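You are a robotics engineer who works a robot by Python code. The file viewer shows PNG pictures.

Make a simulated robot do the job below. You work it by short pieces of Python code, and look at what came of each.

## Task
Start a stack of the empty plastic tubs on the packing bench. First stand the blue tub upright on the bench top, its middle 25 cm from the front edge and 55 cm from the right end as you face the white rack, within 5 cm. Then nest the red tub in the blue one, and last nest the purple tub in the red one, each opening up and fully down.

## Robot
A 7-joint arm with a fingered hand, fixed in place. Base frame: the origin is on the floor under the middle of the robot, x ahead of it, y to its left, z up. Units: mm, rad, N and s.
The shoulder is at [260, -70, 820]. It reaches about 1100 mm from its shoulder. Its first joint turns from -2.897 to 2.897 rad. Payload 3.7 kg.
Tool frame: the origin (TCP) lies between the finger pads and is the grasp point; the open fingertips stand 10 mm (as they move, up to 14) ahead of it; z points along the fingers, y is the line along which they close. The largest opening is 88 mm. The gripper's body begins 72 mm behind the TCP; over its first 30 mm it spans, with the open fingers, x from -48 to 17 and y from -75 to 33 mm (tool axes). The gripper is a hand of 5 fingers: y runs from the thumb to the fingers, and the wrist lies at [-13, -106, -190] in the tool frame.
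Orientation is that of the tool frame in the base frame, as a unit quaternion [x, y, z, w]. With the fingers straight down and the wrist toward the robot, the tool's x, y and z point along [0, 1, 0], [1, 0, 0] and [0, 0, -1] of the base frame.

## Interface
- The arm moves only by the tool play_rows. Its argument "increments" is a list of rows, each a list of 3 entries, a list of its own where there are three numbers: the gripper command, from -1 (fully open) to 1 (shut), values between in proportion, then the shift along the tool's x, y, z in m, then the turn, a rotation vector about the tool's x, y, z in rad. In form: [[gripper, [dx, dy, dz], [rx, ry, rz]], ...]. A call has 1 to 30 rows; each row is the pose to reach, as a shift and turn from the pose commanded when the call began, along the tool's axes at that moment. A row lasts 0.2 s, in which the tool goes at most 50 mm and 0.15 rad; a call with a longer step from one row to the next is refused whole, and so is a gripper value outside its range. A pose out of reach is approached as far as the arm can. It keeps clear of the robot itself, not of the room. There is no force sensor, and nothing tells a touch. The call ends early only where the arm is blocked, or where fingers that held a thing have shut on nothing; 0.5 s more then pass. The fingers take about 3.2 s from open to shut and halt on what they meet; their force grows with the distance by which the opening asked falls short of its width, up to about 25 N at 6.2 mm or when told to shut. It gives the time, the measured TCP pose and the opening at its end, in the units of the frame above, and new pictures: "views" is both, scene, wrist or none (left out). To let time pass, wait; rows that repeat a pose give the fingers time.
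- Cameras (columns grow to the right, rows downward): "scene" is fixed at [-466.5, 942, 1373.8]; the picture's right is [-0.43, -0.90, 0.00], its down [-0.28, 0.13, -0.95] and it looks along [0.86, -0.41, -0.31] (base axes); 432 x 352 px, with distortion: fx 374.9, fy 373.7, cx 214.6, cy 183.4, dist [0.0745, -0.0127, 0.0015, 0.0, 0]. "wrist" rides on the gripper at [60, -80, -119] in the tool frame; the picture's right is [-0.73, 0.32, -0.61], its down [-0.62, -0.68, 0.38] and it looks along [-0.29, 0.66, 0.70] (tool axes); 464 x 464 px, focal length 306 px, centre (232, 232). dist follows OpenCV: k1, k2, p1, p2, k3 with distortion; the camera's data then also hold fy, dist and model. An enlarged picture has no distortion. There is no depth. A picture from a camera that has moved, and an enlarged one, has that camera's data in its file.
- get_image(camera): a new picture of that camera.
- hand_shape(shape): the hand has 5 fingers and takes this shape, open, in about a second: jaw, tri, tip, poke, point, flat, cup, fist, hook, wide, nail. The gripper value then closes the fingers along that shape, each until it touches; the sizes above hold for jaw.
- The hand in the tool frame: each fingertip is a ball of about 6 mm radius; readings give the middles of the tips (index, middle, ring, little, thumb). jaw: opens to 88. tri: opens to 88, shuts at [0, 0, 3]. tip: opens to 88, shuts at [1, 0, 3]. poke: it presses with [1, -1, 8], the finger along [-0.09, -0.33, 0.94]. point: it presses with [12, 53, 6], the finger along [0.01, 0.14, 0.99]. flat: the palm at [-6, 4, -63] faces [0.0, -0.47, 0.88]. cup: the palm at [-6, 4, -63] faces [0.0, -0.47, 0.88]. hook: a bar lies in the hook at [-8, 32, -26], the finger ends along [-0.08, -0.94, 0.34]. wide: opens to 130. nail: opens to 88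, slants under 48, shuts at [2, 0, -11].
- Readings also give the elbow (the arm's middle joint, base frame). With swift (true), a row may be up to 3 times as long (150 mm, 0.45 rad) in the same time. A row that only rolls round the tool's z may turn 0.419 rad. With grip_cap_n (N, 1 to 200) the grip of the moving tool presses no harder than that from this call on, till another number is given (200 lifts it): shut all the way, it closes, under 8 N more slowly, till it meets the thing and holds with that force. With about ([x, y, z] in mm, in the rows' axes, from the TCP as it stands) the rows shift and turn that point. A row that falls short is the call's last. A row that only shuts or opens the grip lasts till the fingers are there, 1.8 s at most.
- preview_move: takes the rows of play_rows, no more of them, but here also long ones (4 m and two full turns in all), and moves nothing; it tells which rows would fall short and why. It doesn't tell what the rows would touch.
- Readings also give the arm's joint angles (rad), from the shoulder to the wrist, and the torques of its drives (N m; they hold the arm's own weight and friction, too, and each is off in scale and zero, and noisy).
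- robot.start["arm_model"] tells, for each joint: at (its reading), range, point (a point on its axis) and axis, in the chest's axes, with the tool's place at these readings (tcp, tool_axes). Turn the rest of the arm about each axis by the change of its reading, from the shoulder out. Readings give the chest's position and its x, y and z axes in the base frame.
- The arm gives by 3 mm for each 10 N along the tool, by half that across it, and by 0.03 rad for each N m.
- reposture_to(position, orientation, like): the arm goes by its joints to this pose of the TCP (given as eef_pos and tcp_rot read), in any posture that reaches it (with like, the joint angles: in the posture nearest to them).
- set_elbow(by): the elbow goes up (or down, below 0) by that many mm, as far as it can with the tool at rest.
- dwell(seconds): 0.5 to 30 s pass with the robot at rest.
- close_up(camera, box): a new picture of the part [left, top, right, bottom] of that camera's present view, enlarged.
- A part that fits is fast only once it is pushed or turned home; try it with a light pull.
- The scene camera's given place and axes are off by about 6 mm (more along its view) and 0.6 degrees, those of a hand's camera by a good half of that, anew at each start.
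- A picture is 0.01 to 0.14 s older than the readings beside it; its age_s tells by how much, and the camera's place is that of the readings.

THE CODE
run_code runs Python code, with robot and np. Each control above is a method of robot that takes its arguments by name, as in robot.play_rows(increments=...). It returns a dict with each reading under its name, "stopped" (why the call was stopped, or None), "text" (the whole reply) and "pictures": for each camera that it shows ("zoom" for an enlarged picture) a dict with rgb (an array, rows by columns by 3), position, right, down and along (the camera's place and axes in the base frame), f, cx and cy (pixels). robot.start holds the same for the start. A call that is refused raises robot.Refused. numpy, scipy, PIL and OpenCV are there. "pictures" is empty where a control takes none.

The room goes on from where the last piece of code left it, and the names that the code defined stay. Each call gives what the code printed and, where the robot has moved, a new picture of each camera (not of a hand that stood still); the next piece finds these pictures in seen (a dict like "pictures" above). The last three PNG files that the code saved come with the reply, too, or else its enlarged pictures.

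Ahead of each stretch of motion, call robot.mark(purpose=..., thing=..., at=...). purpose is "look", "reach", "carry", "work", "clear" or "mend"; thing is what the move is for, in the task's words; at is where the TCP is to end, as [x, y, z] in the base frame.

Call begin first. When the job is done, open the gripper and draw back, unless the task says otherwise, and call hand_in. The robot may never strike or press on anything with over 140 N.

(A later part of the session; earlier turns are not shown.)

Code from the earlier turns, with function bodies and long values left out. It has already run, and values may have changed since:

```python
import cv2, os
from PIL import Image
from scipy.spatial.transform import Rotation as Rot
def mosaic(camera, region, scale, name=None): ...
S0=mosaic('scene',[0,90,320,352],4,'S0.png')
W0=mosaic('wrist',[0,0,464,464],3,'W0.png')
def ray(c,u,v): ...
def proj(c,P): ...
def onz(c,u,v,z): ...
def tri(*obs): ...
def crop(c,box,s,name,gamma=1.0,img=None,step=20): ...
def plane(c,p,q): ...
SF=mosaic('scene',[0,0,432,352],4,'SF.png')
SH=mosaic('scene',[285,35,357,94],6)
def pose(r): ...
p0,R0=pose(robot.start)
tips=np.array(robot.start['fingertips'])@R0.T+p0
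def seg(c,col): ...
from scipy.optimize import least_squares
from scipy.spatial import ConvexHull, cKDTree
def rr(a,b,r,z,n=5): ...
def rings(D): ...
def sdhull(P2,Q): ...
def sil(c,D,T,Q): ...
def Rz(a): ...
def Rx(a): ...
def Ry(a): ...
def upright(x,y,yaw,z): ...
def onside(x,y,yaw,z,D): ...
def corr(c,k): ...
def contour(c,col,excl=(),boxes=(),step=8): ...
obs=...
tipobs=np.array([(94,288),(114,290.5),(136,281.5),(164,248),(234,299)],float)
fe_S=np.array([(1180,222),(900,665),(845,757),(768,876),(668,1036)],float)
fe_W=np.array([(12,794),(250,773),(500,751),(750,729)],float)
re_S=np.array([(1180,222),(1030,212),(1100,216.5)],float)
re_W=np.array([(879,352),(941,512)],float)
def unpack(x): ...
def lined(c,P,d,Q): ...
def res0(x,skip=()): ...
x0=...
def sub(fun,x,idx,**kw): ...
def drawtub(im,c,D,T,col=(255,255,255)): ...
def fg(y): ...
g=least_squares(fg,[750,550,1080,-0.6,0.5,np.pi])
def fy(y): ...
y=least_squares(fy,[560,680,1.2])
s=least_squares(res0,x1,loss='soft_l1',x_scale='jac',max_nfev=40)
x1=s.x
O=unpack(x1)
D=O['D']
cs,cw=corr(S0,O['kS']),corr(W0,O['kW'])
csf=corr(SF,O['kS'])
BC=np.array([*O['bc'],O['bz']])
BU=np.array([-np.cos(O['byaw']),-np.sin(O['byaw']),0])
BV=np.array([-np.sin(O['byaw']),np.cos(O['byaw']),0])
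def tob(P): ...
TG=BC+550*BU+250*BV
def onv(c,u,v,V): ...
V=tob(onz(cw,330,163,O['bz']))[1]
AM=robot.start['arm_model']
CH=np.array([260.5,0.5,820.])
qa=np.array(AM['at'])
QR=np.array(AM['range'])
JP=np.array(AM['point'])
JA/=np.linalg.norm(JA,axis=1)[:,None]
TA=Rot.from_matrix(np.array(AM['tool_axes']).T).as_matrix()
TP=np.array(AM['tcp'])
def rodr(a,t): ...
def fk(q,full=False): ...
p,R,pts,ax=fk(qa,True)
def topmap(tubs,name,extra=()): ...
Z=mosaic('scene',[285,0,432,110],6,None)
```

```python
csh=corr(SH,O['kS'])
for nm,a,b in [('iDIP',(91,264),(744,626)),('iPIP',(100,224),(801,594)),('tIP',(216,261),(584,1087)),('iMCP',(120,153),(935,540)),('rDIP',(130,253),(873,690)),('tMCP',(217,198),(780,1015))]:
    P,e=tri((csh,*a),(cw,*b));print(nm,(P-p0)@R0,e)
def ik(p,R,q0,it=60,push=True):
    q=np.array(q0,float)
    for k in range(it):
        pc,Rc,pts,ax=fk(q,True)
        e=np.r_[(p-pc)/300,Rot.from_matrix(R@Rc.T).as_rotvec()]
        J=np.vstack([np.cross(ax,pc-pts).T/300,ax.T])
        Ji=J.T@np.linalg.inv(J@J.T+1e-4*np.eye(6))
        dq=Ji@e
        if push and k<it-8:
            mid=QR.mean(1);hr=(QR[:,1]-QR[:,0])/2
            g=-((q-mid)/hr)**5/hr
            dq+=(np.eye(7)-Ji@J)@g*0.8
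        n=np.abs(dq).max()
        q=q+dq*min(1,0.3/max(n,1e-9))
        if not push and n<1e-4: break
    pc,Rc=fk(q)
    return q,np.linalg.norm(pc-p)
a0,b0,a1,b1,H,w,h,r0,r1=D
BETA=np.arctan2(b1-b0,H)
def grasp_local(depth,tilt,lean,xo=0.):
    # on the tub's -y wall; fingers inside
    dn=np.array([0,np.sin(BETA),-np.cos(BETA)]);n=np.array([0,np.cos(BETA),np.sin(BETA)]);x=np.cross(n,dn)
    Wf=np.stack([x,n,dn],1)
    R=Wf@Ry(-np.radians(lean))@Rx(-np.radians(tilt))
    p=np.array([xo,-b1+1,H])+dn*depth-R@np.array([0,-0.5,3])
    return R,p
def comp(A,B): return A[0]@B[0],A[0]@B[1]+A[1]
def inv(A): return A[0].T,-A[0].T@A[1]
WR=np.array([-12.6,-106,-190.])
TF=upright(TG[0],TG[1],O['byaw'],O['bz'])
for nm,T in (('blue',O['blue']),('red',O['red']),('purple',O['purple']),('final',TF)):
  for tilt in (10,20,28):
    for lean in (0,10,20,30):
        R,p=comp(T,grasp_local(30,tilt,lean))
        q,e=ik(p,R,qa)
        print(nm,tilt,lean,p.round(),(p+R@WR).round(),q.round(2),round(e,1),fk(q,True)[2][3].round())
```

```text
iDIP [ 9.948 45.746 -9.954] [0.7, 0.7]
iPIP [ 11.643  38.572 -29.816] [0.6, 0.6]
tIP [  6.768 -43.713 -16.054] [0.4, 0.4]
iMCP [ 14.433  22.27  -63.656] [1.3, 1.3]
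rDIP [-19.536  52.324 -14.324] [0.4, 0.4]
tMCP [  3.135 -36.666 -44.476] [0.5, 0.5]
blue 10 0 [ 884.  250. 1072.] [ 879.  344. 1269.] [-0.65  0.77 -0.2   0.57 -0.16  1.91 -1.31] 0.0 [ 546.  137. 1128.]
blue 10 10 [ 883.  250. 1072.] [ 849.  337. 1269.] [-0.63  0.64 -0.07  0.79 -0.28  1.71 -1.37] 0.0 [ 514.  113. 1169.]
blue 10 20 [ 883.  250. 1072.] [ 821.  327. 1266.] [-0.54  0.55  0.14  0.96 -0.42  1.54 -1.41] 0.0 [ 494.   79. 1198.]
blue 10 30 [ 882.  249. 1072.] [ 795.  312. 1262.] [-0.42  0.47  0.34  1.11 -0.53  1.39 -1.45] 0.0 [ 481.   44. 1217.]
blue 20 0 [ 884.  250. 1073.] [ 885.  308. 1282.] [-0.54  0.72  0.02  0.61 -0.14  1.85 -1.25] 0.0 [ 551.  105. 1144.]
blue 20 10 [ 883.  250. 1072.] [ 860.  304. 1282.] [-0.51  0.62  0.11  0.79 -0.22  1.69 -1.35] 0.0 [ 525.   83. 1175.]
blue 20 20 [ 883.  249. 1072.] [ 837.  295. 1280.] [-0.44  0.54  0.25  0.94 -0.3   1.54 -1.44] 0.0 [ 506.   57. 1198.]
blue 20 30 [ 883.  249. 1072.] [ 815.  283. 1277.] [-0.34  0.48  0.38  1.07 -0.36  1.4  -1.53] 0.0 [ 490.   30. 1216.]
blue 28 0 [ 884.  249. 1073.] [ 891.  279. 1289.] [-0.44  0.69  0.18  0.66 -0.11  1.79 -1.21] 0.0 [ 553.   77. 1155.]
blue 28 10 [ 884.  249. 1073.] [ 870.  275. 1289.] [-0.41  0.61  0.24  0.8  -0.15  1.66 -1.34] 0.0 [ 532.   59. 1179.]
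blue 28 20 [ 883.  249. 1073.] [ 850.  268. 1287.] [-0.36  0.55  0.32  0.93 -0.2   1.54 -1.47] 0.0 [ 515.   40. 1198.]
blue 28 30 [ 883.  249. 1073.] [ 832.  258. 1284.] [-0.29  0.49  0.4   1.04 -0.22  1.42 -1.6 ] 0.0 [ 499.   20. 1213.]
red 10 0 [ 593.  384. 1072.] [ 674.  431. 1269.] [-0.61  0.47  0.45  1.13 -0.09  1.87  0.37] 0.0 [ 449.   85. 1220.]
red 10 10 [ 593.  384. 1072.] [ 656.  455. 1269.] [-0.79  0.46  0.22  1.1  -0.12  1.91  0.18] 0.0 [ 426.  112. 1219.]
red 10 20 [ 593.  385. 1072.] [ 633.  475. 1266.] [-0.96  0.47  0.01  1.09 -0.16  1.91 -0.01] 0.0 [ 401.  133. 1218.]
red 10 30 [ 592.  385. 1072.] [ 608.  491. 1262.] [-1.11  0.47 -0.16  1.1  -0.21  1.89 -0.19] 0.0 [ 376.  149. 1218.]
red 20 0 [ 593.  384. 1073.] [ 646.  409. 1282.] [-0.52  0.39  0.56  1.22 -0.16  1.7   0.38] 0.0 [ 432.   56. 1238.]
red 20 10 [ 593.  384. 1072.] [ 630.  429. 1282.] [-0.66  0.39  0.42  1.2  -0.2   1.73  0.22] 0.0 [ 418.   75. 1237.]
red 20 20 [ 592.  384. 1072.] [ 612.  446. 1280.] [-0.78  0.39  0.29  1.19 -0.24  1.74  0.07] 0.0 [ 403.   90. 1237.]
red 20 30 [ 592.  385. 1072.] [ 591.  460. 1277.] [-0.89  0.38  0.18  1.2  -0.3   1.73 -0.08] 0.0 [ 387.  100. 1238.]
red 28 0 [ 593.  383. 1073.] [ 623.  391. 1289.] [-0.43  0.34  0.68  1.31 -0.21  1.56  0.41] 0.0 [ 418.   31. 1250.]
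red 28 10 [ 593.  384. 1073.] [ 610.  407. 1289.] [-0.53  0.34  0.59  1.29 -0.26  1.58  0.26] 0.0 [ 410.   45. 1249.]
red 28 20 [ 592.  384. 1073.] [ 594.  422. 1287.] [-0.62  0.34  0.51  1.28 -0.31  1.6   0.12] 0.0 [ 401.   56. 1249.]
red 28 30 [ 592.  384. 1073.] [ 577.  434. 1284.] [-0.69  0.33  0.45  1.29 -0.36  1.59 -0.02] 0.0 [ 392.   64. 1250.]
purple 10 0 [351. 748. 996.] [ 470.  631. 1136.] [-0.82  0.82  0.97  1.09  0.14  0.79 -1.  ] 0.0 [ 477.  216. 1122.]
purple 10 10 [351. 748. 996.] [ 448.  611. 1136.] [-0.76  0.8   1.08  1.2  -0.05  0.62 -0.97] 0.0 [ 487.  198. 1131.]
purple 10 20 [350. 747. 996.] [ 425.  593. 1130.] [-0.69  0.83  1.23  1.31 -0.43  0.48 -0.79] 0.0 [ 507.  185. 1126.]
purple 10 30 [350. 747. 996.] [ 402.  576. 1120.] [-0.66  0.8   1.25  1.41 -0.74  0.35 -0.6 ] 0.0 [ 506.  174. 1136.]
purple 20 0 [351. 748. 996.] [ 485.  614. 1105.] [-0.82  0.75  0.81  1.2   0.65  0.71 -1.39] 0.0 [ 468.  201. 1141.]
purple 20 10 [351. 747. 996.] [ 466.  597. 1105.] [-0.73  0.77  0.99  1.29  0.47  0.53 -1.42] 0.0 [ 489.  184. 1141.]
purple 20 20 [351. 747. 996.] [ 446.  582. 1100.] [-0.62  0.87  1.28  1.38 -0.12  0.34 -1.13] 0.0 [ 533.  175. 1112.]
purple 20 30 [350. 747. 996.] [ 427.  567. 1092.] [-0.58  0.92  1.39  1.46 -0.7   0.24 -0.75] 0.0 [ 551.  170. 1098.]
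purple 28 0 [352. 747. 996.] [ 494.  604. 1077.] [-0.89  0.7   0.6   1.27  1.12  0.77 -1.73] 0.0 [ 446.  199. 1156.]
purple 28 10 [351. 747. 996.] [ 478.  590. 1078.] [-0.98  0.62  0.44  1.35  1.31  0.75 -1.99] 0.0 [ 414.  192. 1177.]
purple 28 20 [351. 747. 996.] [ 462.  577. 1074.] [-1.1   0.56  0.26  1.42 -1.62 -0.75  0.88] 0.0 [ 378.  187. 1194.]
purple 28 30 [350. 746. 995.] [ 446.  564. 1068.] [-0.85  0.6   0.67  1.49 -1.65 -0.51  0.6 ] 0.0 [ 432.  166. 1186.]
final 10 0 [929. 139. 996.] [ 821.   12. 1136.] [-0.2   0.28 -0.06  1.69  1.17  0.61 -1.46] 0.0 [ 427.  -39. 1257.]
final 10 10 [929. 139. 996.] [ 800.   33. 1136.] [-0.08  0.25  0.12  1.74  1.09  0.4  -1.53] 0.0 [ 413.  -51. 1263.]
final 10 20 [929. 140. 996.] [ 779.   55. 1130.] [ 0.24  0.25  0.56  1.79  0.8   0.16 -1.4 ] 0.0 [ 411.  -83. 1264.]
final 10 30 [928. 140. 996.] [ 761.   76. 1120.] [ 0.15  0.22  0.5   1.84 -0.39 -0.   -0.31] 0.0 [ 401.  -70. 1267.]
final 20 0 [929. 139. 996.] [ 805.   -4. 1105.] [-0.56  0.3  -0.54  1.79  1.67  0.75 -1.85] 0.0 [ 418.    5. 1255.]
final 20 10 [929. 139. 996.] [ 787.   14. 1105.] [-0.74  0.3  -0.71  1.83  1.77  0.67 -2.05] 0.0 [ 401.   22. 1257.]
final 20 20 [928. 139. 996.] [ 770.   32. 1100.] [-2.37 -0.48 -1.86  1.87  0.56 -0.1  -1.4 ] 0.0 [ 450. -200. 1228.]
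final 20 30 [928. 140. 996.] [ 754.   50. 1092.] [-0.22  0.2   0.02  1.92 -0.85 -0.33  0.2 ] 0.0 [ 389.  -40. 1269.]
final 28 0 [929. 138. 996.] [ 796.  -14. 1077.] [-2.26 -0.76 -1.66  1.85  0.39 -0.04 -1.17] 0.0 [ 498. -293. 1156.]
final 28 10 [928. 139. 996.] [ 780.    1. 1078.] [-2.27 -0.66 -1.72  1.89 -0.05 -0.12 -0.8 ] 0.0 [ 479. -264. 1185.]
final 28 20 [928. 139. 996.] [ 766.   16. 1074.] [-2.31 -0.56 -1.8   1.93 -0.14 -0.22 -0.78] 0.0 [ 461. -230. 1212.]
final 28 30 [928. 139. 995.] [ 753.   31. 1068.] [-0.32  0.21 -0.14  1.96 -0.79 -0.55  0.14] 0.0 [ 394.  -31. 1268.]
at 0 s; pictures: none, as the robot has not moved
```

```python
from scipy.spatial.transform import RotationSpline
from scipy.interpolate import CubicSpline, PchipInterpolator
CMD=[R0.copy(),p0.copy()];G=[-1.0];LAST=[robot.start]
def tubpts(step=7):
    a0,b0,a1,b1,H,w,h,r0,r1=D
    def dens(g):
        g=np.vstack([g,g[:1]]);s=np.r_[0,np.cumsum(np.linalg.norm(np.diff(g,axis=0),axis=1))];u=np.arange(0,s[-1],step)
        return np.stack([np.interp(u,s,g[:,i]) for i in range(3)],1)
    P=[dens(rr(a0+(a1-a0)*t-1,b0+(b1-b0)*t-1,r0,H*t)) for t in np.linspace(0,1,20)]
    P+=[dens(rr(a1+w,b1+w,r1+w,z)) for z in (H-2,H-h/2,H-h)]
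    P.append(np.array([[x,y,0] for x in np.arange(-a0+5,a0,10) for y in np.arange(-b0+5,b0,10)]))
    P.append(np.array([[s*(a1+w+7),y,H-8] for s in (-1,1) for y in np.arange(-36,37,6)]))
    return np.vstack(P)
TPTS=tubpts()
def app(T,P): return np.array(P)@T[0].T+T[1]
def handsph(g):
    s=(g+1)/2;L=lambda a,b:np.array(a)*(1-s)+np.array(b)*s
    S=[]
    def chain(pts,r):
        for a,b in zip(pts[:-1],pts[1:]):
            for t in np.linspace(0,1,5): S.append([*(np.array(a)*(1-t)+np.array(b)*t),r])
    for x,dz in ((5,0),(-9,0),(-23,-3),(-37,-14)):
        chain([L([x,49,2+dz],[x,6,3+dz]),L([x,46,-10+dz],[x,13,-6+dz]),L([x,39,-30+dz*.7],[x,21,-26+dz*.7]),[x*1.1,22,-64+dz*.5]],7)
    chain([L([0,-50,1],[0,-7,3]),L([0,-44,-16],[0,-17,-13]),L([0,-37,-44],[0,-25,-42])],8)
    chain([L([0,-35,-52],[0,-25,-50]),[4,-25,-75]],14)
    for x in (0,-14,-28): chain([[x,12,-76],[x,-45,-112]],20)
    chain([[-13,-50,-118],[-13,-80,-155]],42);S.append([*WR,62]);S.append([62,-86,-126,24])
    return np.array(S)
WORLD={k:O[k] for k in ('red','blue','green','purple','yellow')}
MAST=np.array([[90,240,z] for z in range(630,1330,20)]+[[130,260,1310],[170,280,1290]],float)
def clearance(poses,held=None,q0=None,verbose=True):
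    trees={k:cKDTree(app(T,TPTS)) for k,T in WORLD.items() if not(held and k==held[0])}
    q=np.array(LAST[0]['joint angles'] if q0 is None else q0)
    for i,(R,p,g) in enumerate(poses):
        q,e=ik(p,R,q,push=False);pts=fk(q,True)[2]
        S=handsph(g);C=S[:,:3]@R.T+p;r=S[:,3]
        A=np.array([pts[3]*(1-t)+pts[5]*t for t in np.linspace(0,1,10)]+[pts[1]*(1-t)+pts[3]*t for t in np.linspace(0.3,1,8)])
        C=np.vstack([C,A]);r=np.r_[r,np.full(len(A),60)]
        d={k:(t.query(C)[0]-r).min() for k,t in trees.items()}
        b=tob(C);d['rack']=(505-b[:,1]-r).min();on=b[:,1]>-r
        d['bench']=(b[on,2]-r[on]).min() if on.any() else 999
        d['mast']=(cKDTree(MAST).query(C)[0]-r-35).min()
        s='%2d %s g%.2f q%s e%.0f hand '%(i,p.round(),g,q.round(2),e)+' '.join('%s %.0f'%(k,v) for k,v in d.items() if v<70)
        if held:
            P=app(comp((R,p),held[1]),TPTS);d={k:t.query(P)[0].min() for k,t in trees.items()}
            b=tob(P);d['rack']=505-b[:,1].max();on=b[:,1]>0;d['bench']=b[on,2].min() if on.any() else 999
            d['arm']=cKDTree(A).query(P)[0].min()-60;d['mast']=cKDTree(MAST).query(P)[0].min()-35
            s+=' | tub '+' '.join('%s %.0f'%(k,v) for k,v in d.items() if v<90)
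        if verbose: print(s)
    return q
def path(way,v=40,wv=0.11,g=None,start=None,ramp=2.5):
    # smooth path through waypoints (R,p), eased at both ends
    way=[tuple(CMD) if start is None else start]+list(way)
    Rs=Rot.from_matrix([x[0] for x in way]);Ps=np.array([x[1] for x in way])
    ds=np.maximum(np.linalg.norm(np.diff(Ps,axis=0),axis=1)/v,(Rs[:-1].inv()*Rs[1:]).magnitude()/wv)
    s=np.r_[0,np.cumsum(np.maximum(ds,1e-3))]
    fp=CubicSpline(s,Ps,bc_type='natural');rv=(Rs[0].inv()*Rs).as_rotvec();fr=CubicSpline(s,rv,bc_type='natural')
    u=np.linspace(0,s[-1],600);RR=Rs[0]*Rot.from_rotvec(fr(u))
    c=np.r_[0,np.cumsum(np.maximum(np.linalg.norm(np.diff(fp(u),axis=0),axis=1)/v,(RR[:-1].inv()*RR[1:]).magnitude()/wv))]
    n=1
    while True:
        k=np.arange(n);sp=np.minimum(1,np.minimum(k+.8,n-k-.4)/ramp)
        if sp.sum()>=c[-1]: break
        n+=1
    uu=np.interp(np.cumsum(sp)/sp.sum()*c[-1],c,u)
    g0=G[0];g1=g0 if g is None else g
    return [((Rs[0]*Rot.from_rotvec(fr(x))).as_matrix(),fp(x),g0+(g1-g0)*(i+1)/n) for i,x in enumerate(uu)]
def rows(poses):
    R,p=CMD
    return [[float(g),(R.T@(pp-p)/1000).tolist(),Rot.from_matrix(R.T@RR).as_rotvec().tolist()] for RR,pp,g in poses]
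def play(poses,**kw):
    r=robot.play_rows(increments=rows(poses),**kw);LAST[0]=r
    CMD[0],CMD[1],G[0]=poses[-1][0].copy(),poses[-1][1].copy(),poses[-1][2]
    p,R=pose(r);print(r['text']);print('stopped',r['stopped'],'err',p-CMD[1],Rot.from_matrix(R@CMD[0].T).as_rotvec())
    return r
GB=comp(O['blue'],grasp_local(31,22,12))
Rp,pp=comp(O['blue'],grasp_local(31,22,20))
PRE=(Rp,GB[1]-Rp[:,2]*50+np.array([0,0,14]))
mid=((Rot.from_matrix(R0)*Rot.from_rotvec(0.7*Rot.from_matrix(R0.T@Rp).as_rotvec())).as_matrix(),np.array([775,272,1205.]))
P1=path([mid,PRE],g=-0.4)
q=clearance(P1);print(robot.preview_move(increments=rows(P1))['text'])
G[0]=-0.4;P2=path([GB],v=18,start=PRE);G[0]=-1;clearance(P2,q0=q)
```

```text
0 [ 455.  185. 1291.] g-0.97 q[ 0.01 -0.47  0.57  1.47 -0.08  1.52  0.52] e0 hand 
 1 [ 474.  191. 1289.] g-0.95 q[-0.   -0.42  0.58  1.46 -0.09  1.5   0.47] e0 hand 
 2 [ 501.  199. 1285.] g-0.92 q[-0.02 -0.35  0.6   1.43 -0.11  1.48  0.39] e0 hand 
 3 [ 527.  207. 1281.] g-0.89 q[-0.03 -0.29  0.62  1.4  -0.14  1.47  0.31] e0 hand 
 4 [ 553.  215. 1277.] g-0.86 q[-0.05 -0.21  0.63  1.36 -0.16  1.46  0.24] e0 hand 
 5 [ 579.  223. 1273.] g-0.84 q[-0.06 -0.14  0.65  1.32 -0.19  1.46  0.16] e0 hand 
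 6 [ 604.  231. 1268.] g-0.81 q[-0.08 -0.07  0.67  1.27 -0.22  1.47  0.07] e0 hand 
 7 [ 629.  238. 1262.] g-0.78 q[-0.09  0.    0.69  1.22 -0.26  1.49 -0.01] e0 hand 
 8 [ 653.  245. 1256.] g-0.75 q[-0.11  0.07  0.71  1.17 -0.29  1.5  -0.1 ] e0 hand 
 9 [ 676.  251. 1250.] g-0.73 q[-0.13  0.14  0.73  1.12 -0.33  1.53 -0.18] e0 hand 
10 [ 698.  257. 1242.] g-0.70 q[-0.16  0.21  0.74  1.06 -0.36  1.56 -0.28] e0 hand 
11 [ 720.  262. 1234.] g-0.67 q[-0.18  0.27  0.75  1.01 -0.4   1.59 -0.37] e0 hand 
12 [ 740.  266. 1225.] g-0.65 q[-0.2   0.33  0.76  0.95 -0.43  1.62 -0.47] e0 hand 
13 [ 759.  269. 1215.] g-0.62 q[-0.22  0.39  0.77  0.91 -0.46  1.65 -0.57] e0 hand 
14 [ 777.  272. 1204.] g-0.59 q[-0.24  0.44  0.78  0.86 -0.49  1.67 -0.67] e0 hand 
15 [ 793.  274. 1192.] g-0.56 q[-0.25  0.48  0.78  0.83 -0.52  1.7  -0.78] e0 hand 
16 [ 809.  275. 1178.] g-0.54 q[-0.26  0.52  0.79  0.8  -0.54  1.72 -0.88] e0 hand 
17 [ 823.  276. 1164.] g-0.51 q[-0.27  0.56  0.8   0.78 -0.57  1.73 -0.99] e0 hand blue 60
18 [ 837.  276. 1150.] g-0.48 q[-0.28  0.59  0.8   0.77 -0.59  1.75 -1.09] e0 hand blue 46
19 [ 850.  276. 1135.] g-0.45 q[-0.28  0.63  0.8   0.76 -0.61  1.76 -1.19] e0 hand blue 34
20 [ 859.  276. 1125.] g-0.43 q[-0.28  0.64  0.81  0.75 -0.63  1.76 -1.26] e0 hand blue 26
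21 [ 862.  276. 1122.] g-0.40 q[-0.28  0.65  0.81  0.75 -0.64  1.76 -1.28] e0 hand blue 24
every row is in reach
fingertips at the last pose, as now bent (base frame): [[846.0, 304.0, 1086.0], [858.0, 311.0, 1087.0], [869.0, 319.0, 1091.0], [874.0, 333.0, 1106.0], [876.0, 239.0, 1155.0]]
 0 [ 864.  274. 1118.] g-0.40 q[-0.28  0.65  0.81  0.76 -0.63  1.76 -1.28] e0 hand blue 20
 1 [ 868.  269. 1109.] g-0.40 q[-0.27  0.66  0.8   0.78 -0.63  1.75 -1.26] e0 hand blue 14
 2 [ 873.  262. 1096.] g-0.40 q[-0.25  0.66  0.8   0.8  -0.62  1.74 -1.23] e0 hand blue 12
 3 [ 879.  255. 1083.] g-0.40 q[-0.23  0.67  0.79  0.81 -0.61  1.73 -1.21] e0 hand blue 14
 4 [ 882.  250. 1075.] g-0.40 q[-0.22  0.68  0.79  0.82 -0.6   1.73 -1.2 ] e0 hand blue 15
 5 [ 884.  249. 1072.] g-0.40 q[-0.22  0.68  0.79  0.83 -0.6   1.73 -1.19] e0 hand blue 14
at 0 s; pictures: scene, wrist
```

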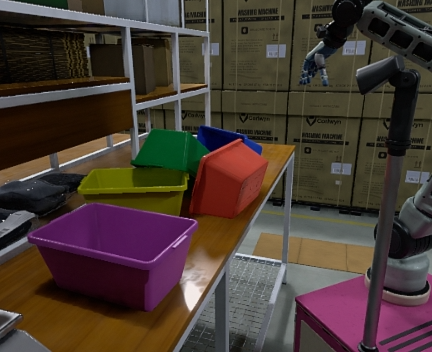

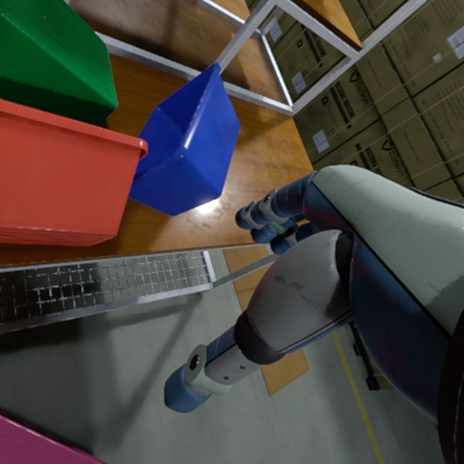

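```python
GB=comp(O['blue'],grasp_local(31,22,14));Rp=GB[0]
PRE=(Rp,GB[1]-Rp[:,2]*52+np.array([0,0,10]))
mid=((Rot.from_matrix(R0)*Rot.from_rotvec(0.7*Rot.from_matrix(R0.T@Rp).as_rotvec())).as_matrix(),np.array([775,268,1200.]))
P1=path([mid,PRE],g=-0.4,wv=0.125)
q=clearance(P1[-4:]);t=robot.preview_move(increments=rows(P1))['text'];print(t)
if t.startswith('every row'):
    robot.mark(purpose='reach',thing='blue tub',at=GB[1].tolist())
    r=play(P1)
    W1=mosaic('wrist',[0,0,464,464],2);S1=mosaic('scene',[120,60,320,240],4);r1_=r
    for nm,c in (('c1.png',corr(S1,O['kS'])),('c2.png',corr(W1,O['kW']))):
        im=c['rgb'].copy()
        for col in ('blue',): drawtub(im,c,D,O[col])
        p,R=pose(r)
        for q in proj(c,app((R,p),r['fingertips'])): cv2.circle(im,(int(q[0]),int(q[1])),2,(255,0,0),-1)
        cv2.polylines(im,[np.int32(proj(c,[BC+400*BU,BC,BC+400*BV]))],False,(0,255,0))
        Image.fromarray(im).save(nm)
```

```text
0 [ 834.  276. 1151.] g-0.49 q[-0.36  0.6   0.64  0.69 -0.49  1.8  -1.03] e0 hand blue 49
 1 [ 851.  278. 1135.] g-0.46 q[-0.37  0.65  0.64  0.65 -0.53  1.82 -1.15] e0 hand blue 36
 2 [ 862.  279. 1124.] g-0.43 q[-0.38  0.68  0.64  0.62 -0.55  1.84 -1.23] e0 hand blue 29
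 3 [ 866.  279. 1120.] g-0.40 q[-0.39  0.69  0.64  0.62 -0.56  1.84 -1.26] e0 hand blue 26
every row is in reach
fingertips at the last pose, as now bent (base frame): [[851.0, 308.0, 1084.0], [864.0, 314.0, 1084.0], [875.0, 321.0, 1088.0], [882.0, 334.0, 1102.0], [878.0, 242.0, 1153.0]]
time_s: 5.0
eef_pos: [866.0, 274.4, 1120.3]
tcp_rot: [-0.17, 0.914, -0.348, 0.121]
grip_width: 62.5
shape: jaw
fingertips: [[5.4, 36.9, 1.5], [-9.2, 35.5, 3.0], [-22.9, 38.1, -0.1], [-34.5, 35.2, -10.2], [0.3, -38.6, 3.1]]
joint angles: [-0.358, 0.7, 0.716, 0.62, -0.607, 1.855, -1.239]
joint torques: [0.12, -27.74, 2.9, -7.83, -0.07, 0.06, -0.09]
elbow: [554.6, 66.4, 1155.4]
joints allow a turn about the tool's z of: [3.491, -0.175]
chest position: [261.4, 0.4, 819.8]
chest axes: [[1.0, 0.0, -0.0013], [0.0, 1.0, -0.0004], [0.0013, 0.0004, 1.0]]
stopped None err [ 0.455 -5.053  0.419] [ 0.003  0.003 -0.005]
at 5 s; pictures: scene, wrist, c1.png, c2.png
```

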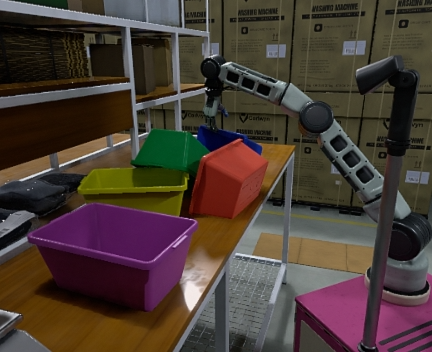

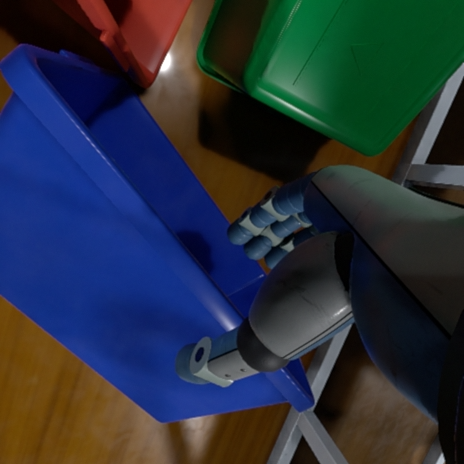

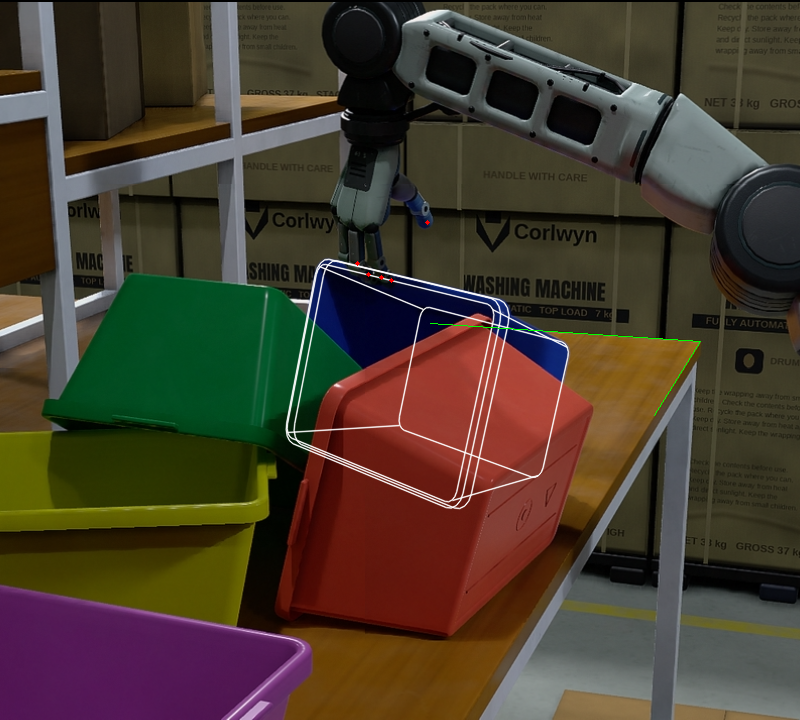

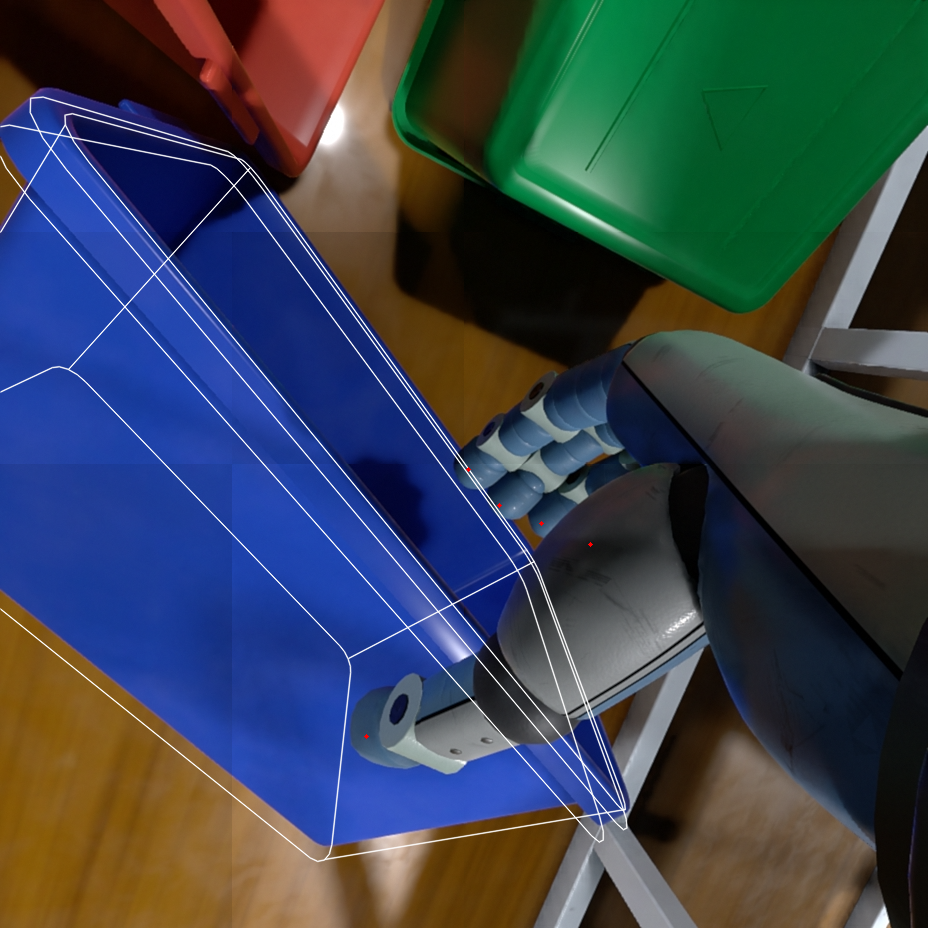

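```python
print(app(tuple(CMD),robot.start['fingertips']).round(1))
print(fk(np.array(r1_['joint angles']))[0], fk(np.array(robot.start['joint angles']))[0])
for c,r in ((W0,robot.start),(W1,r1_)):
    p,R=pose(r);print((c['position']-p)@R,c['right']@R,c['along']@R)
crop(S1,[320,170,460,300],6,'c1.png',0.5,None,10)
obs1=[('W',W1,'blue',contour(W1,'blue',boxes=[(435,420,720,760),(105,90,300,260),(335,660,520,790)],step=10)),
      ('W',W1,'red',contour(W1,'red',boxes=[(185,45,290,175),(310,90,350,150)])),
      ('W',W1,'green',contour(W1,'green',boxes=[(405,0,560,200)]))]
from functools import partial
def viewres(ob,o,kv):
    r=[]
    for kind,c,col,Q in ob:
        r.append((sil(corr(corr(c,o['k'+kind]),kv),o['D'],o[col],Q)+0.5)/2.5)
    r.append(kv/[.1,.1,.1,.8,.8,.8]);return np.concatenate(r)
def res1(x):
    o=unpack(x);return np.r_[res0(x),viewres(obs1,o,x[43:49])]
s=least_squares(res1,np.r_[x1,np.zeros(6)],loss='soft_l1',x_scale='jac',max_nfev=30);x2=s.x
print(s.cost,x2);print(np.sqrt(np.diag(np.linalg.inv(s.jac.T@s.jac))))
O2=unpack(x2)
c=corr(corr(W1,O2['kW']),x2[43:49]);im=c['rgb'].copy()
for col in ('blue','red','green'): drawtub(im,c,O2['D'],O2[col])
for ob in obs1:
    for q in ob[3]: cv2.circle(im,(int(q[0]),int(q[1])),2,(255,255,0),-1)
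Image.fromarray(im).save('c2.png')
```

```text
[[ 849.9  310.2 1084.7]
 [ 862.9  315.8 1084.1]
 [ 875.5  323.9 1088.8]
 [ 882.6  337.4 1102.4]
 [ 877.5  243.2 1153.3]]
[ 865.238  276.04  1121.811] [ 446.583  180.607 1293.325]
[  57.961  -79.87  -117.195] [-0.728  0.321 -0.605] [-0.29   0.656  0.697]
[  58.114  -77.1   -117.858] [-0.727  0.322 -0.607] [-0.291  0.655  0.697]
57.073871350584646 [  -0.578    0.222    0.424   -1.787    1.384   -4.295    0.3      0.134   -0.094    0.208    1.126   -3.737  888.12    -0.783 1202.262 -360.039  121.396
   70.677  146.926   96.41   134.189    5.758   14.35    13.287   12.093  289.327  818.559    0.719  621.24   688.786    1.213  527.785  335.288   -0.907
  897.66   171.333    0.196  757.529  480.995 1083.269   -0.774    0.531    3.187   -0.072    0.012    0.063    0.625    0.249   -1.58 ]
[0.057 0.143 0.118 3.457 1.622 4.232 0.106 0.086 0.142 0.985 1.003 1.458 1.902 0.003 4.602 3.609 0.648 0.441 0.668 0.513 0.55  0.288 0.455 1.113 1.175 2.033
 2.382 0.006 2.618 1.938 0.011 0.794 0.945 0.003 1.592 1.034 0.003 1.33  1.209 1.43  0.006 0.004 0.008 0.101 0.095 0.087 1.033 0.831 1.338]
at 5 s; pictures: c1.png, c2.png
```

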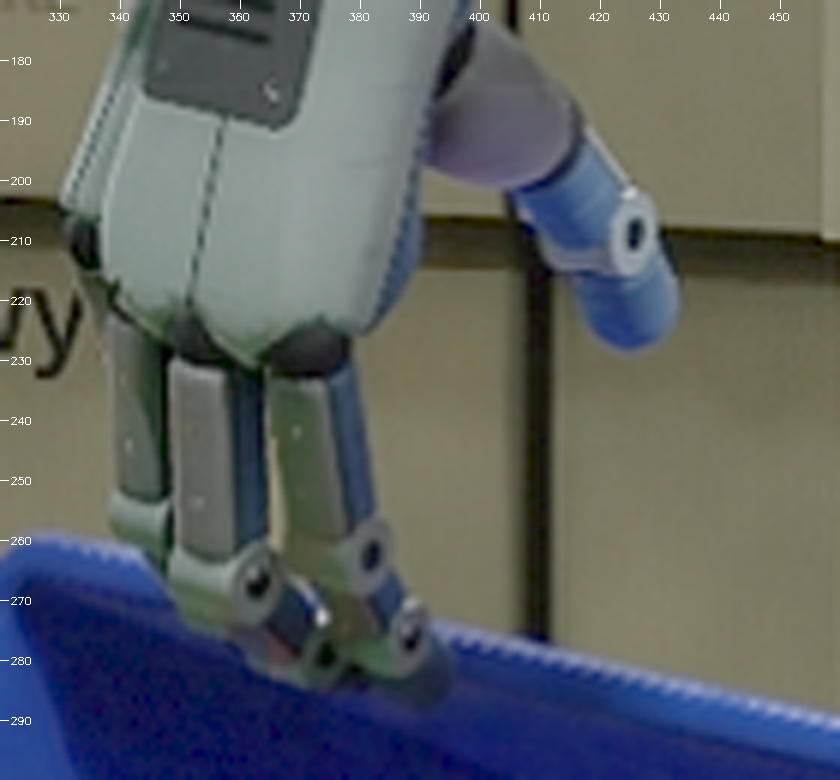

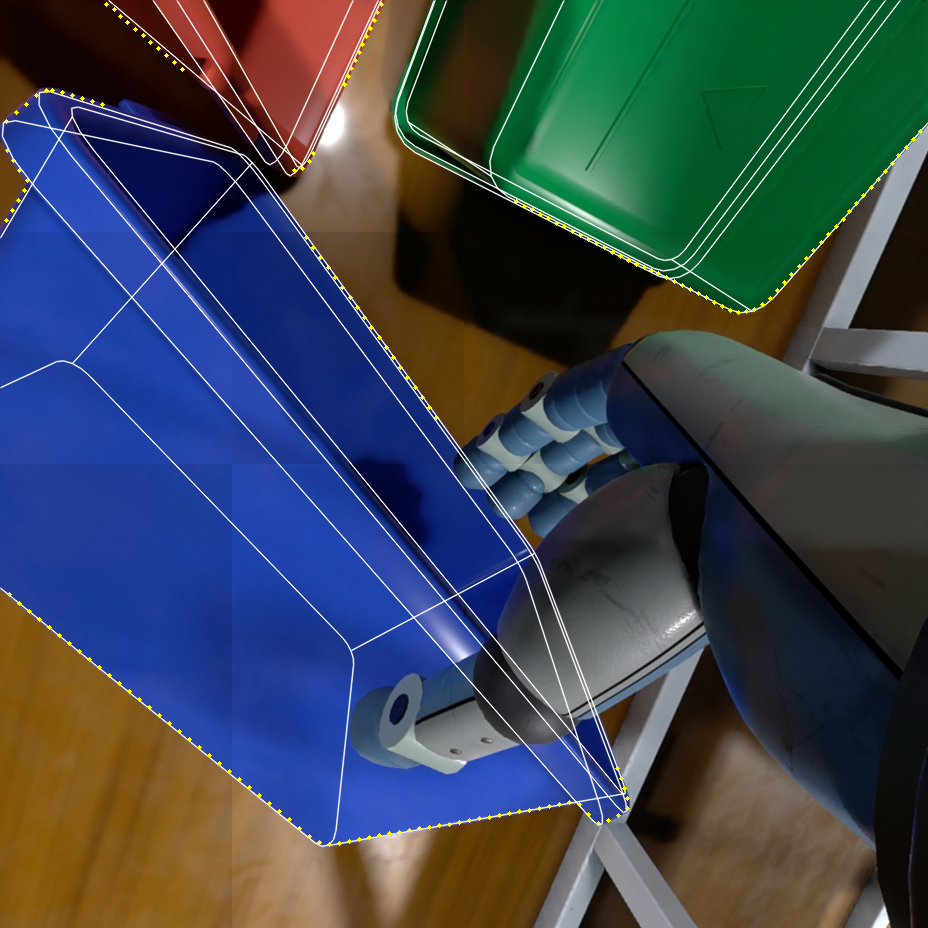

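```python
def setworld(o):
    global O,D,a0,b0,a1,b1,H,w,h,r0,r1,BETA,BC,BU,BV,TG,TPTS
    O=o;D=O['D'];a0,b0,a1,b1,H,w,h,r0,r1=D;BETA=np.arctan2(b1-b0,H)
    BC=np.array([*O['bc'],O['bz']]);BU=np.array([-np.cos(O['byaw']),-np.sin(O['byaw']),0]);BV=np.array([-np.sin(O['byaw']),np.cos(O['byaw']),0])
    TG=BC+550*BU+250*BV;TPTS=tubpts()
setworld(O2);WORLD={k:O[k] for k in ('red','blue','green','purple','yellow')}
CMD[1]=np.array([865.8,277.0,1120.2]);CMD[0]=Rot.from_rotvec([.002,.002,-.004]).as_matrix()@CMD[0]
GLB=grasp_local(31,22,14,xo=-2);GB=comp(O['blue'],GLB)
P2=path([GB],v=20,g=-0.2)
P2+=[(GB[0],GB[1],1.0)]*2
clearance(P2)
robot.mark(purpose='reach',thing='blue tub',at=GB[1].tolist())
r=play(P2)
def look(r,cols,sreg=[120,60,320,240],tubs=None,ss=4):
    Wn=corr(mosaic('wrist',[0,0,464,464],2),O['kW']);Sn=corr(mosaic('scene',sreg,ss),O['kS'])
    show(Sn,Wn,[WORLD[c] for c in cols]+(tubs or []))
    return Sn,Wn
def show(Sn,Wn,Ts):
    for nm,c in (('c1.png',Sn),('c2.png',Wn)):
        im=(255*(c['rgb']/255.)**0.75).astype(np.uint8)
        for T in Ts: drawtub(im,c,D,T)
        Image.fromarray(im).save(nm)
def drawtub(im,c,D,T,col=(255,255,255)):
    g=[app(T,x) for x in rings(D)]
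    segs=[(g[k][i],g[k][(i+1)%20]) for k in (0,1,3,4) for i in range(20)]+[(g[0][k],g[1][k]) for k in (2,7,12,17)]
    for a,b in segs:
        za,zb=(a-c['position'])@c['along'],(b-c['position'])@c['along']
        if za<15 and zb<15: continue
        if za<15: a=a+(b-a)*(15-za)/(zb-za)
        elif zb<15: b=b+(a-b)*(15-zb)/(za-zb)
        cv2.polylines(im,[np.int32(np.round((proj(c,[a,b])-.5)*8))],False,col,1,cv2.LINE_AA,3)
S2,W2=look(r,['blue'])
```

```text
0 [ 867.  274. 1115.] g-0.36 q[-0.34  0.69  0.72  0.66 -0.6   1.83 -1.24] e0 hand blue 18
 1 [ 871.  267. 1103.] g-0.32 q[-0.3   0.68  0.73  0.73 -0.58  1.79 -1.23] e0 hand blue 10
 2 [ 875.  258. 1086.] g-0.28 q[-0.26  0.66  0.74  0.81 -0.57  1.73 -1.23] e0 hand blue 12
 3 [ 878.  251. 1075.] g-0.24 q[-0.23  0.65  0.74  0.86 -0.56  1.69 -1.23] e0 hand blue 13
 4 [ 879.  249. 1071.] g-0.20 q[-0.22  0.64  0.74  0.88 -0.56  1.68 -1.23] e0 hand blue 13
 5 [ 879.  249. 1071.] g1.00 q[-0.22  0.64  0.74  0.88 -0.56  1.68 -1.23] e0 hand blue -4
 6 [ 879.  249. 1071.] g1.00 q[-0.22  0.64  0.74  0.88 -0.56  1.68 -1.23] e0 hand blue -4
time_s: 9.3
eef_pos: [880.4, 249.6, 1072.2]
tcp_rot: [-0.172, 0.911, -0.354, 0.123]
grip_width: 0.2
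shape: jaw
fingertips: [[5.2, 1.3, 3.0], [-8.2, 1.0, 2.6], [-22.3, 0.6, 0.4], [-36.3, 6.3, -10.5], [0.4, -9.1, 2.4]]
joint angles: [-0.215, 0.649, 0.768, 0.874, -0.588, 1.693, -1.215]
joint torques: [-0.95, -26.1, 4.31, -7.51, 0.65, -0.3, 0.03]
elbow: [556.0, 21.7, 1174.1]
joints allow a turn about the tool's z of: [3.665, -0.349]
chest position: [261.3, 0.2, 819.8]
chest axes: [[1.0, 0.0, -0.0012], [0.0, 1.0, -0.0002], [0.0012, 0.0002, 1.0]]
stopped None err [0.926 0.431 0.887] [-0.011 -0.002 -0.003]
at 9 s; pictures: scene, wrist, c1.png, c2.png
```

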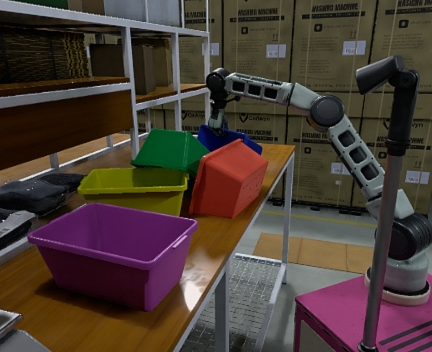

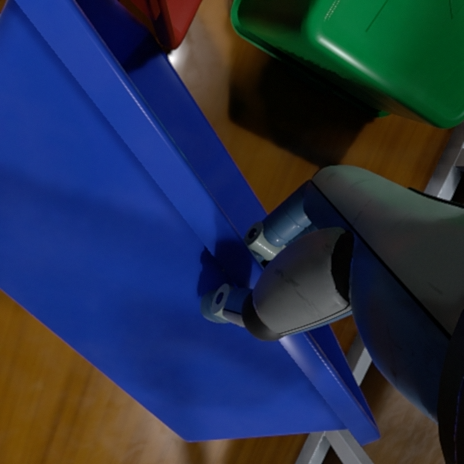

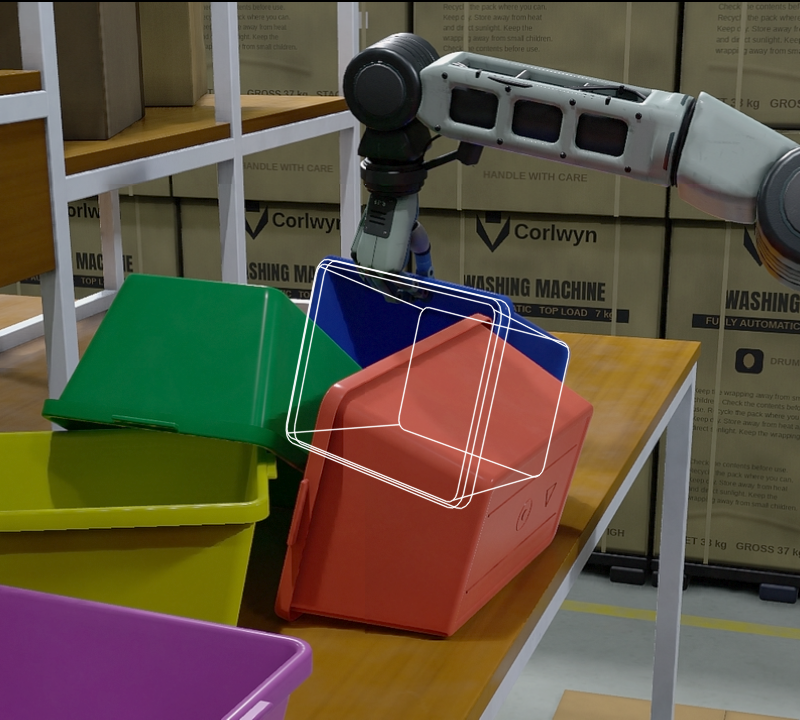

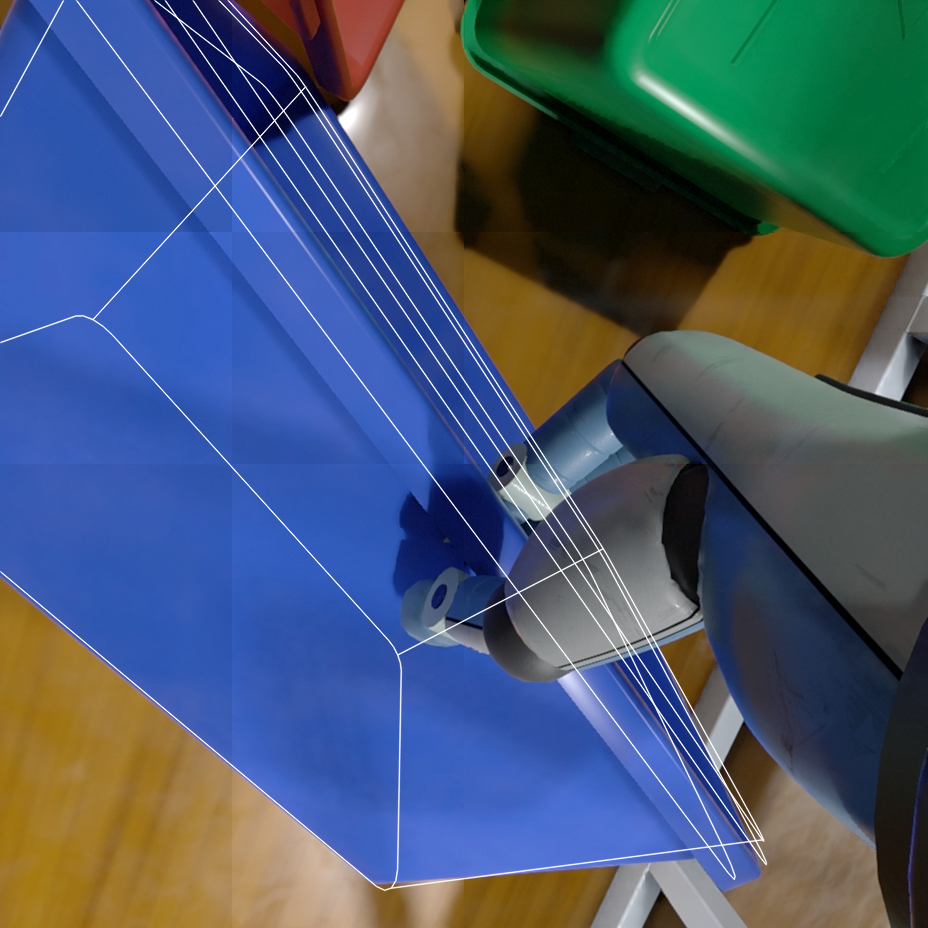

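```python
HANDPOLY=np.array([(615,345),(660,320),(820,365),(928,385),(928,928),(860,860),(690,640),(560,700),(470,670),(390,650),(390,570),(480,560),(480,450)],np.int32)
def wcont(c,col,excl=(),boxes=(),step=8):
    Q=contour(c,col,excl,boxes,step)
    return np.array([q for q in Q if cv2.pointPolygonTest(HANDPOLY,(float(q[0]),float(q[1])),True)<-8])
def fittub(T0,views,prior=(30,0.3),quiet=False):
    c0=app(T0,[0,0,H/2])
    def mk(y):
        R=Rot.from_rotvec(y[3:]/100).as_matrix()@T0[0];return R,c0+y[:3]-R@np.array([0,0,H/2])
    f=lambda y:np.concatenate([(sil(c,D,mk(y),Q)+0.5)/1.5 for c,Q in views]+[y[:3]/prior[0],y[3:]/100/prior[1]])
    s=least_squares(f,np.zeros(6),loss='soft_l1');s=least_squares(f,s.x,loss='cauchy')
    if not quiet: print('fit',s.x,'inl',(np.abs(s.fun)<2).mean().round(2),len(s.fun),'sd',np.sqrt(np.diag(np.linalg.inv(s.jac.T@s.jac))))
    return mk(s.x)
def describe(Th):
    # Th: tub in tool frame -> depth,tilt,lean,twist
    R,p=inv(Th);dn=np.array([0,np.sin(BETA),-np.cos(BETA)]);n=np.array([0,np.cos(BETA),np.sin(BETA)]);Wf=np.stack([np.cross(n,dn),n,dn],1)
    print('pinch (x,n,depth)',(p+R@np.array([0,-4,3])-[0,-b1+1,H])@Wf,'lean,tilt,twist',-Rot.from_matrix(Wf.T@R).as_euler('YXZ',degrees=True))
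Tb=fittub(O['blue'],[(S2,contour(S2,'blue',['red','green'],[(345,230,440,315)],4)),(W2,wcont(W2,'blue'))])
show(S2,W2,[Tb]);HB=comp(inv(tuple(CMD)),Tb);describe(HB)
def slerp(Ra,Rb,t): return Ra@Rot.from_rotvec(t*Rot.from_matrix(Ra.T@Rb).as_rotvec()).as_matrix()
def tubway(R,cxy,clear):
    t=np.array([*cxy,0.])-R@np.array([0,0,H/2]);t[2]+=O['bz']+clear-app((R,t),TPTS)[:,2].min();return R,t
TF=upright(TG[0],TG[1],O['byaw'],O['bz']);print(TG,app(Tb,[0,0,H/2]))
HN=inv(grasp_local(31,22,14))
way=[comp(tubway(slerp(Tb[0],TF[0],0.12),(915,200),25),inv(HB)),comp(tubway(slerp(Tb[0],TF[0],0.5),(965,180),50),inv(HB)),comp(tubway(TF[0],TG[:2],45),inv(HB))]
P3=path(way,v=30,wv=0.1)
clearance(P3,('blue',HB));print(robot.preview_move(increments=rows(P3))['text'])
```

```text
fit [ 0.473 -0.579 -0.314  4.41   2.144  0.249] inl 0.8 274 sd [0.395 0.114 0.156 0.189 0.236 0.11 ]
pinch (x,n,depth) [ 3.227 -0.636 27.612] lean,tilt,twist [14.188 19.192 -0.024]
[988.899 205.184 888.12 ] [885.527 234.41  973.214]
 0 [ 883.  243. 1077.] g1.00 q[-0.19  0.65  0.78  0.87 -0.57  1.68 -1.22] e0 hand  | tub red 5 green 72 bench 2
 1 [ 891.  228. 1088.] g1.00 q[-0.16  0.64  0.78  0.86 -0.55  1.66 -1.22] e0 hand  | tub red 13 green 79 bench 11
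 2 [ 902.  207. 1104.] g1.00 q[-0.11  0.62  0.79  0.84 -0.51  1.64 -1.21] e0 hand  | tub red 24 green 87 bench 22
 3 [ 912.  188. 1119.] g1.00 q[-0.06  0.61  0.81  0.82 -0.47  1.6  -1.19] e0 hand  | tub red 42 green 86 bench 31
 4 [ 919.  174. 1129.] g1.00 q[-0.    0.6   0.82  0.83 -0.42  1.55 -1.17] e0 hand  | tub red 61 green 82 bench 38
 5 [ 925.  163. 1135.] g1.00 q[ 0.06  0.58  0.84  0.86 -0.38  1.48 -1.14] e0 hand  | tub red 75 green 77 bench 42
 6 [ 929.  154. 1139.] g1.00 q[ 0.12  0.55  0.86  0.9  -0.33  1.4  -1.1 ] e0 hand  | tub red 86 green 73 bench 46
 7 [ 932.  148. 1140.] g1.00 q[ 0.18  0.53  0.88  0.96 -0.28  1.31 -1.07] e0 hand  | tub green 70 bench 48
 8 [ 934.  144. 1138.] g1.00 q[ 0.24  0.5   0.89  1.03 -0.22  1.21 -1.03] e0 hand  | tub green 71 bench 49
 9 [ 935.  141. 1134.] g1.00 q[ 0.3   0.47  0.91  1.11 -0.17  1.1  -1.01] e0 hand  | tub green 74 bench 50
10 [ 935.  139. 1128.] g1.00 q[ 0.37  0.44  0.93  1.19 -0.11  0.99 -0.98] e0 hand  | tub green 77 bench 50
11 [ 935.  138. 1120.] g1.00 q[ 0.43  0.42  0.96  1.28 -0.05  0.87 -0.97] e0 hand  | tub green 80 bench 50
12 [ 934.  138. 1110.] g1.00 q[ 0.49  0.39  0.98  1.37  0.01  0.74 -0.96] e0 hand  | tub green 84 bench 49
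13 [ 932.  138. 1098.] g1.00 q[ 0.55  0.37  1.02  1.45  0.08  0.62 -0.96] e0 hand  | tub green 88 bench 48
14 [ 930.  140. 1085.] g1.00 q[ 0.61  0.36  1.06  1.54  0.15  0.49 -0.96] e0 hand  | tub bench 46
15 [ 928.  141. 1072.] g1.00 q[ 0.67  0.36  1.11  1.63  0.22  0.36 -0.97] e0 hand  | tub bench 45
16 [ 926.  143. 1057.] g1.00 q[ 0.73  0.37  1.18  1.71  0.27  0.22 -0.99] e0 hand  | tub bench 45
17 [ 924.  145. 1048.] g1.00 q[ 0.76  0.39  1.23  1.76  0.3   0.13 -0.99] e0 hand  | tub bench 45
18 [ 923.  145. 1045.] g1.00 q[ 0.78  0.4   1.25  1.77  0.31  0.09 -0.99] e0 hand  | tub bench 45
every row is in reach
fingertips at the last pose, as now bent (base frame): [[922.0, 150.0, 1041.0], [930.0, 141.0, 1045.0], [939.0, 131.0, 1049.0], [945.0, 122.0, 1065.0], [919.0, 141.0, 1037.0]]
at 9 s; pictures: scene, wrist, c1.png, c2.png
```

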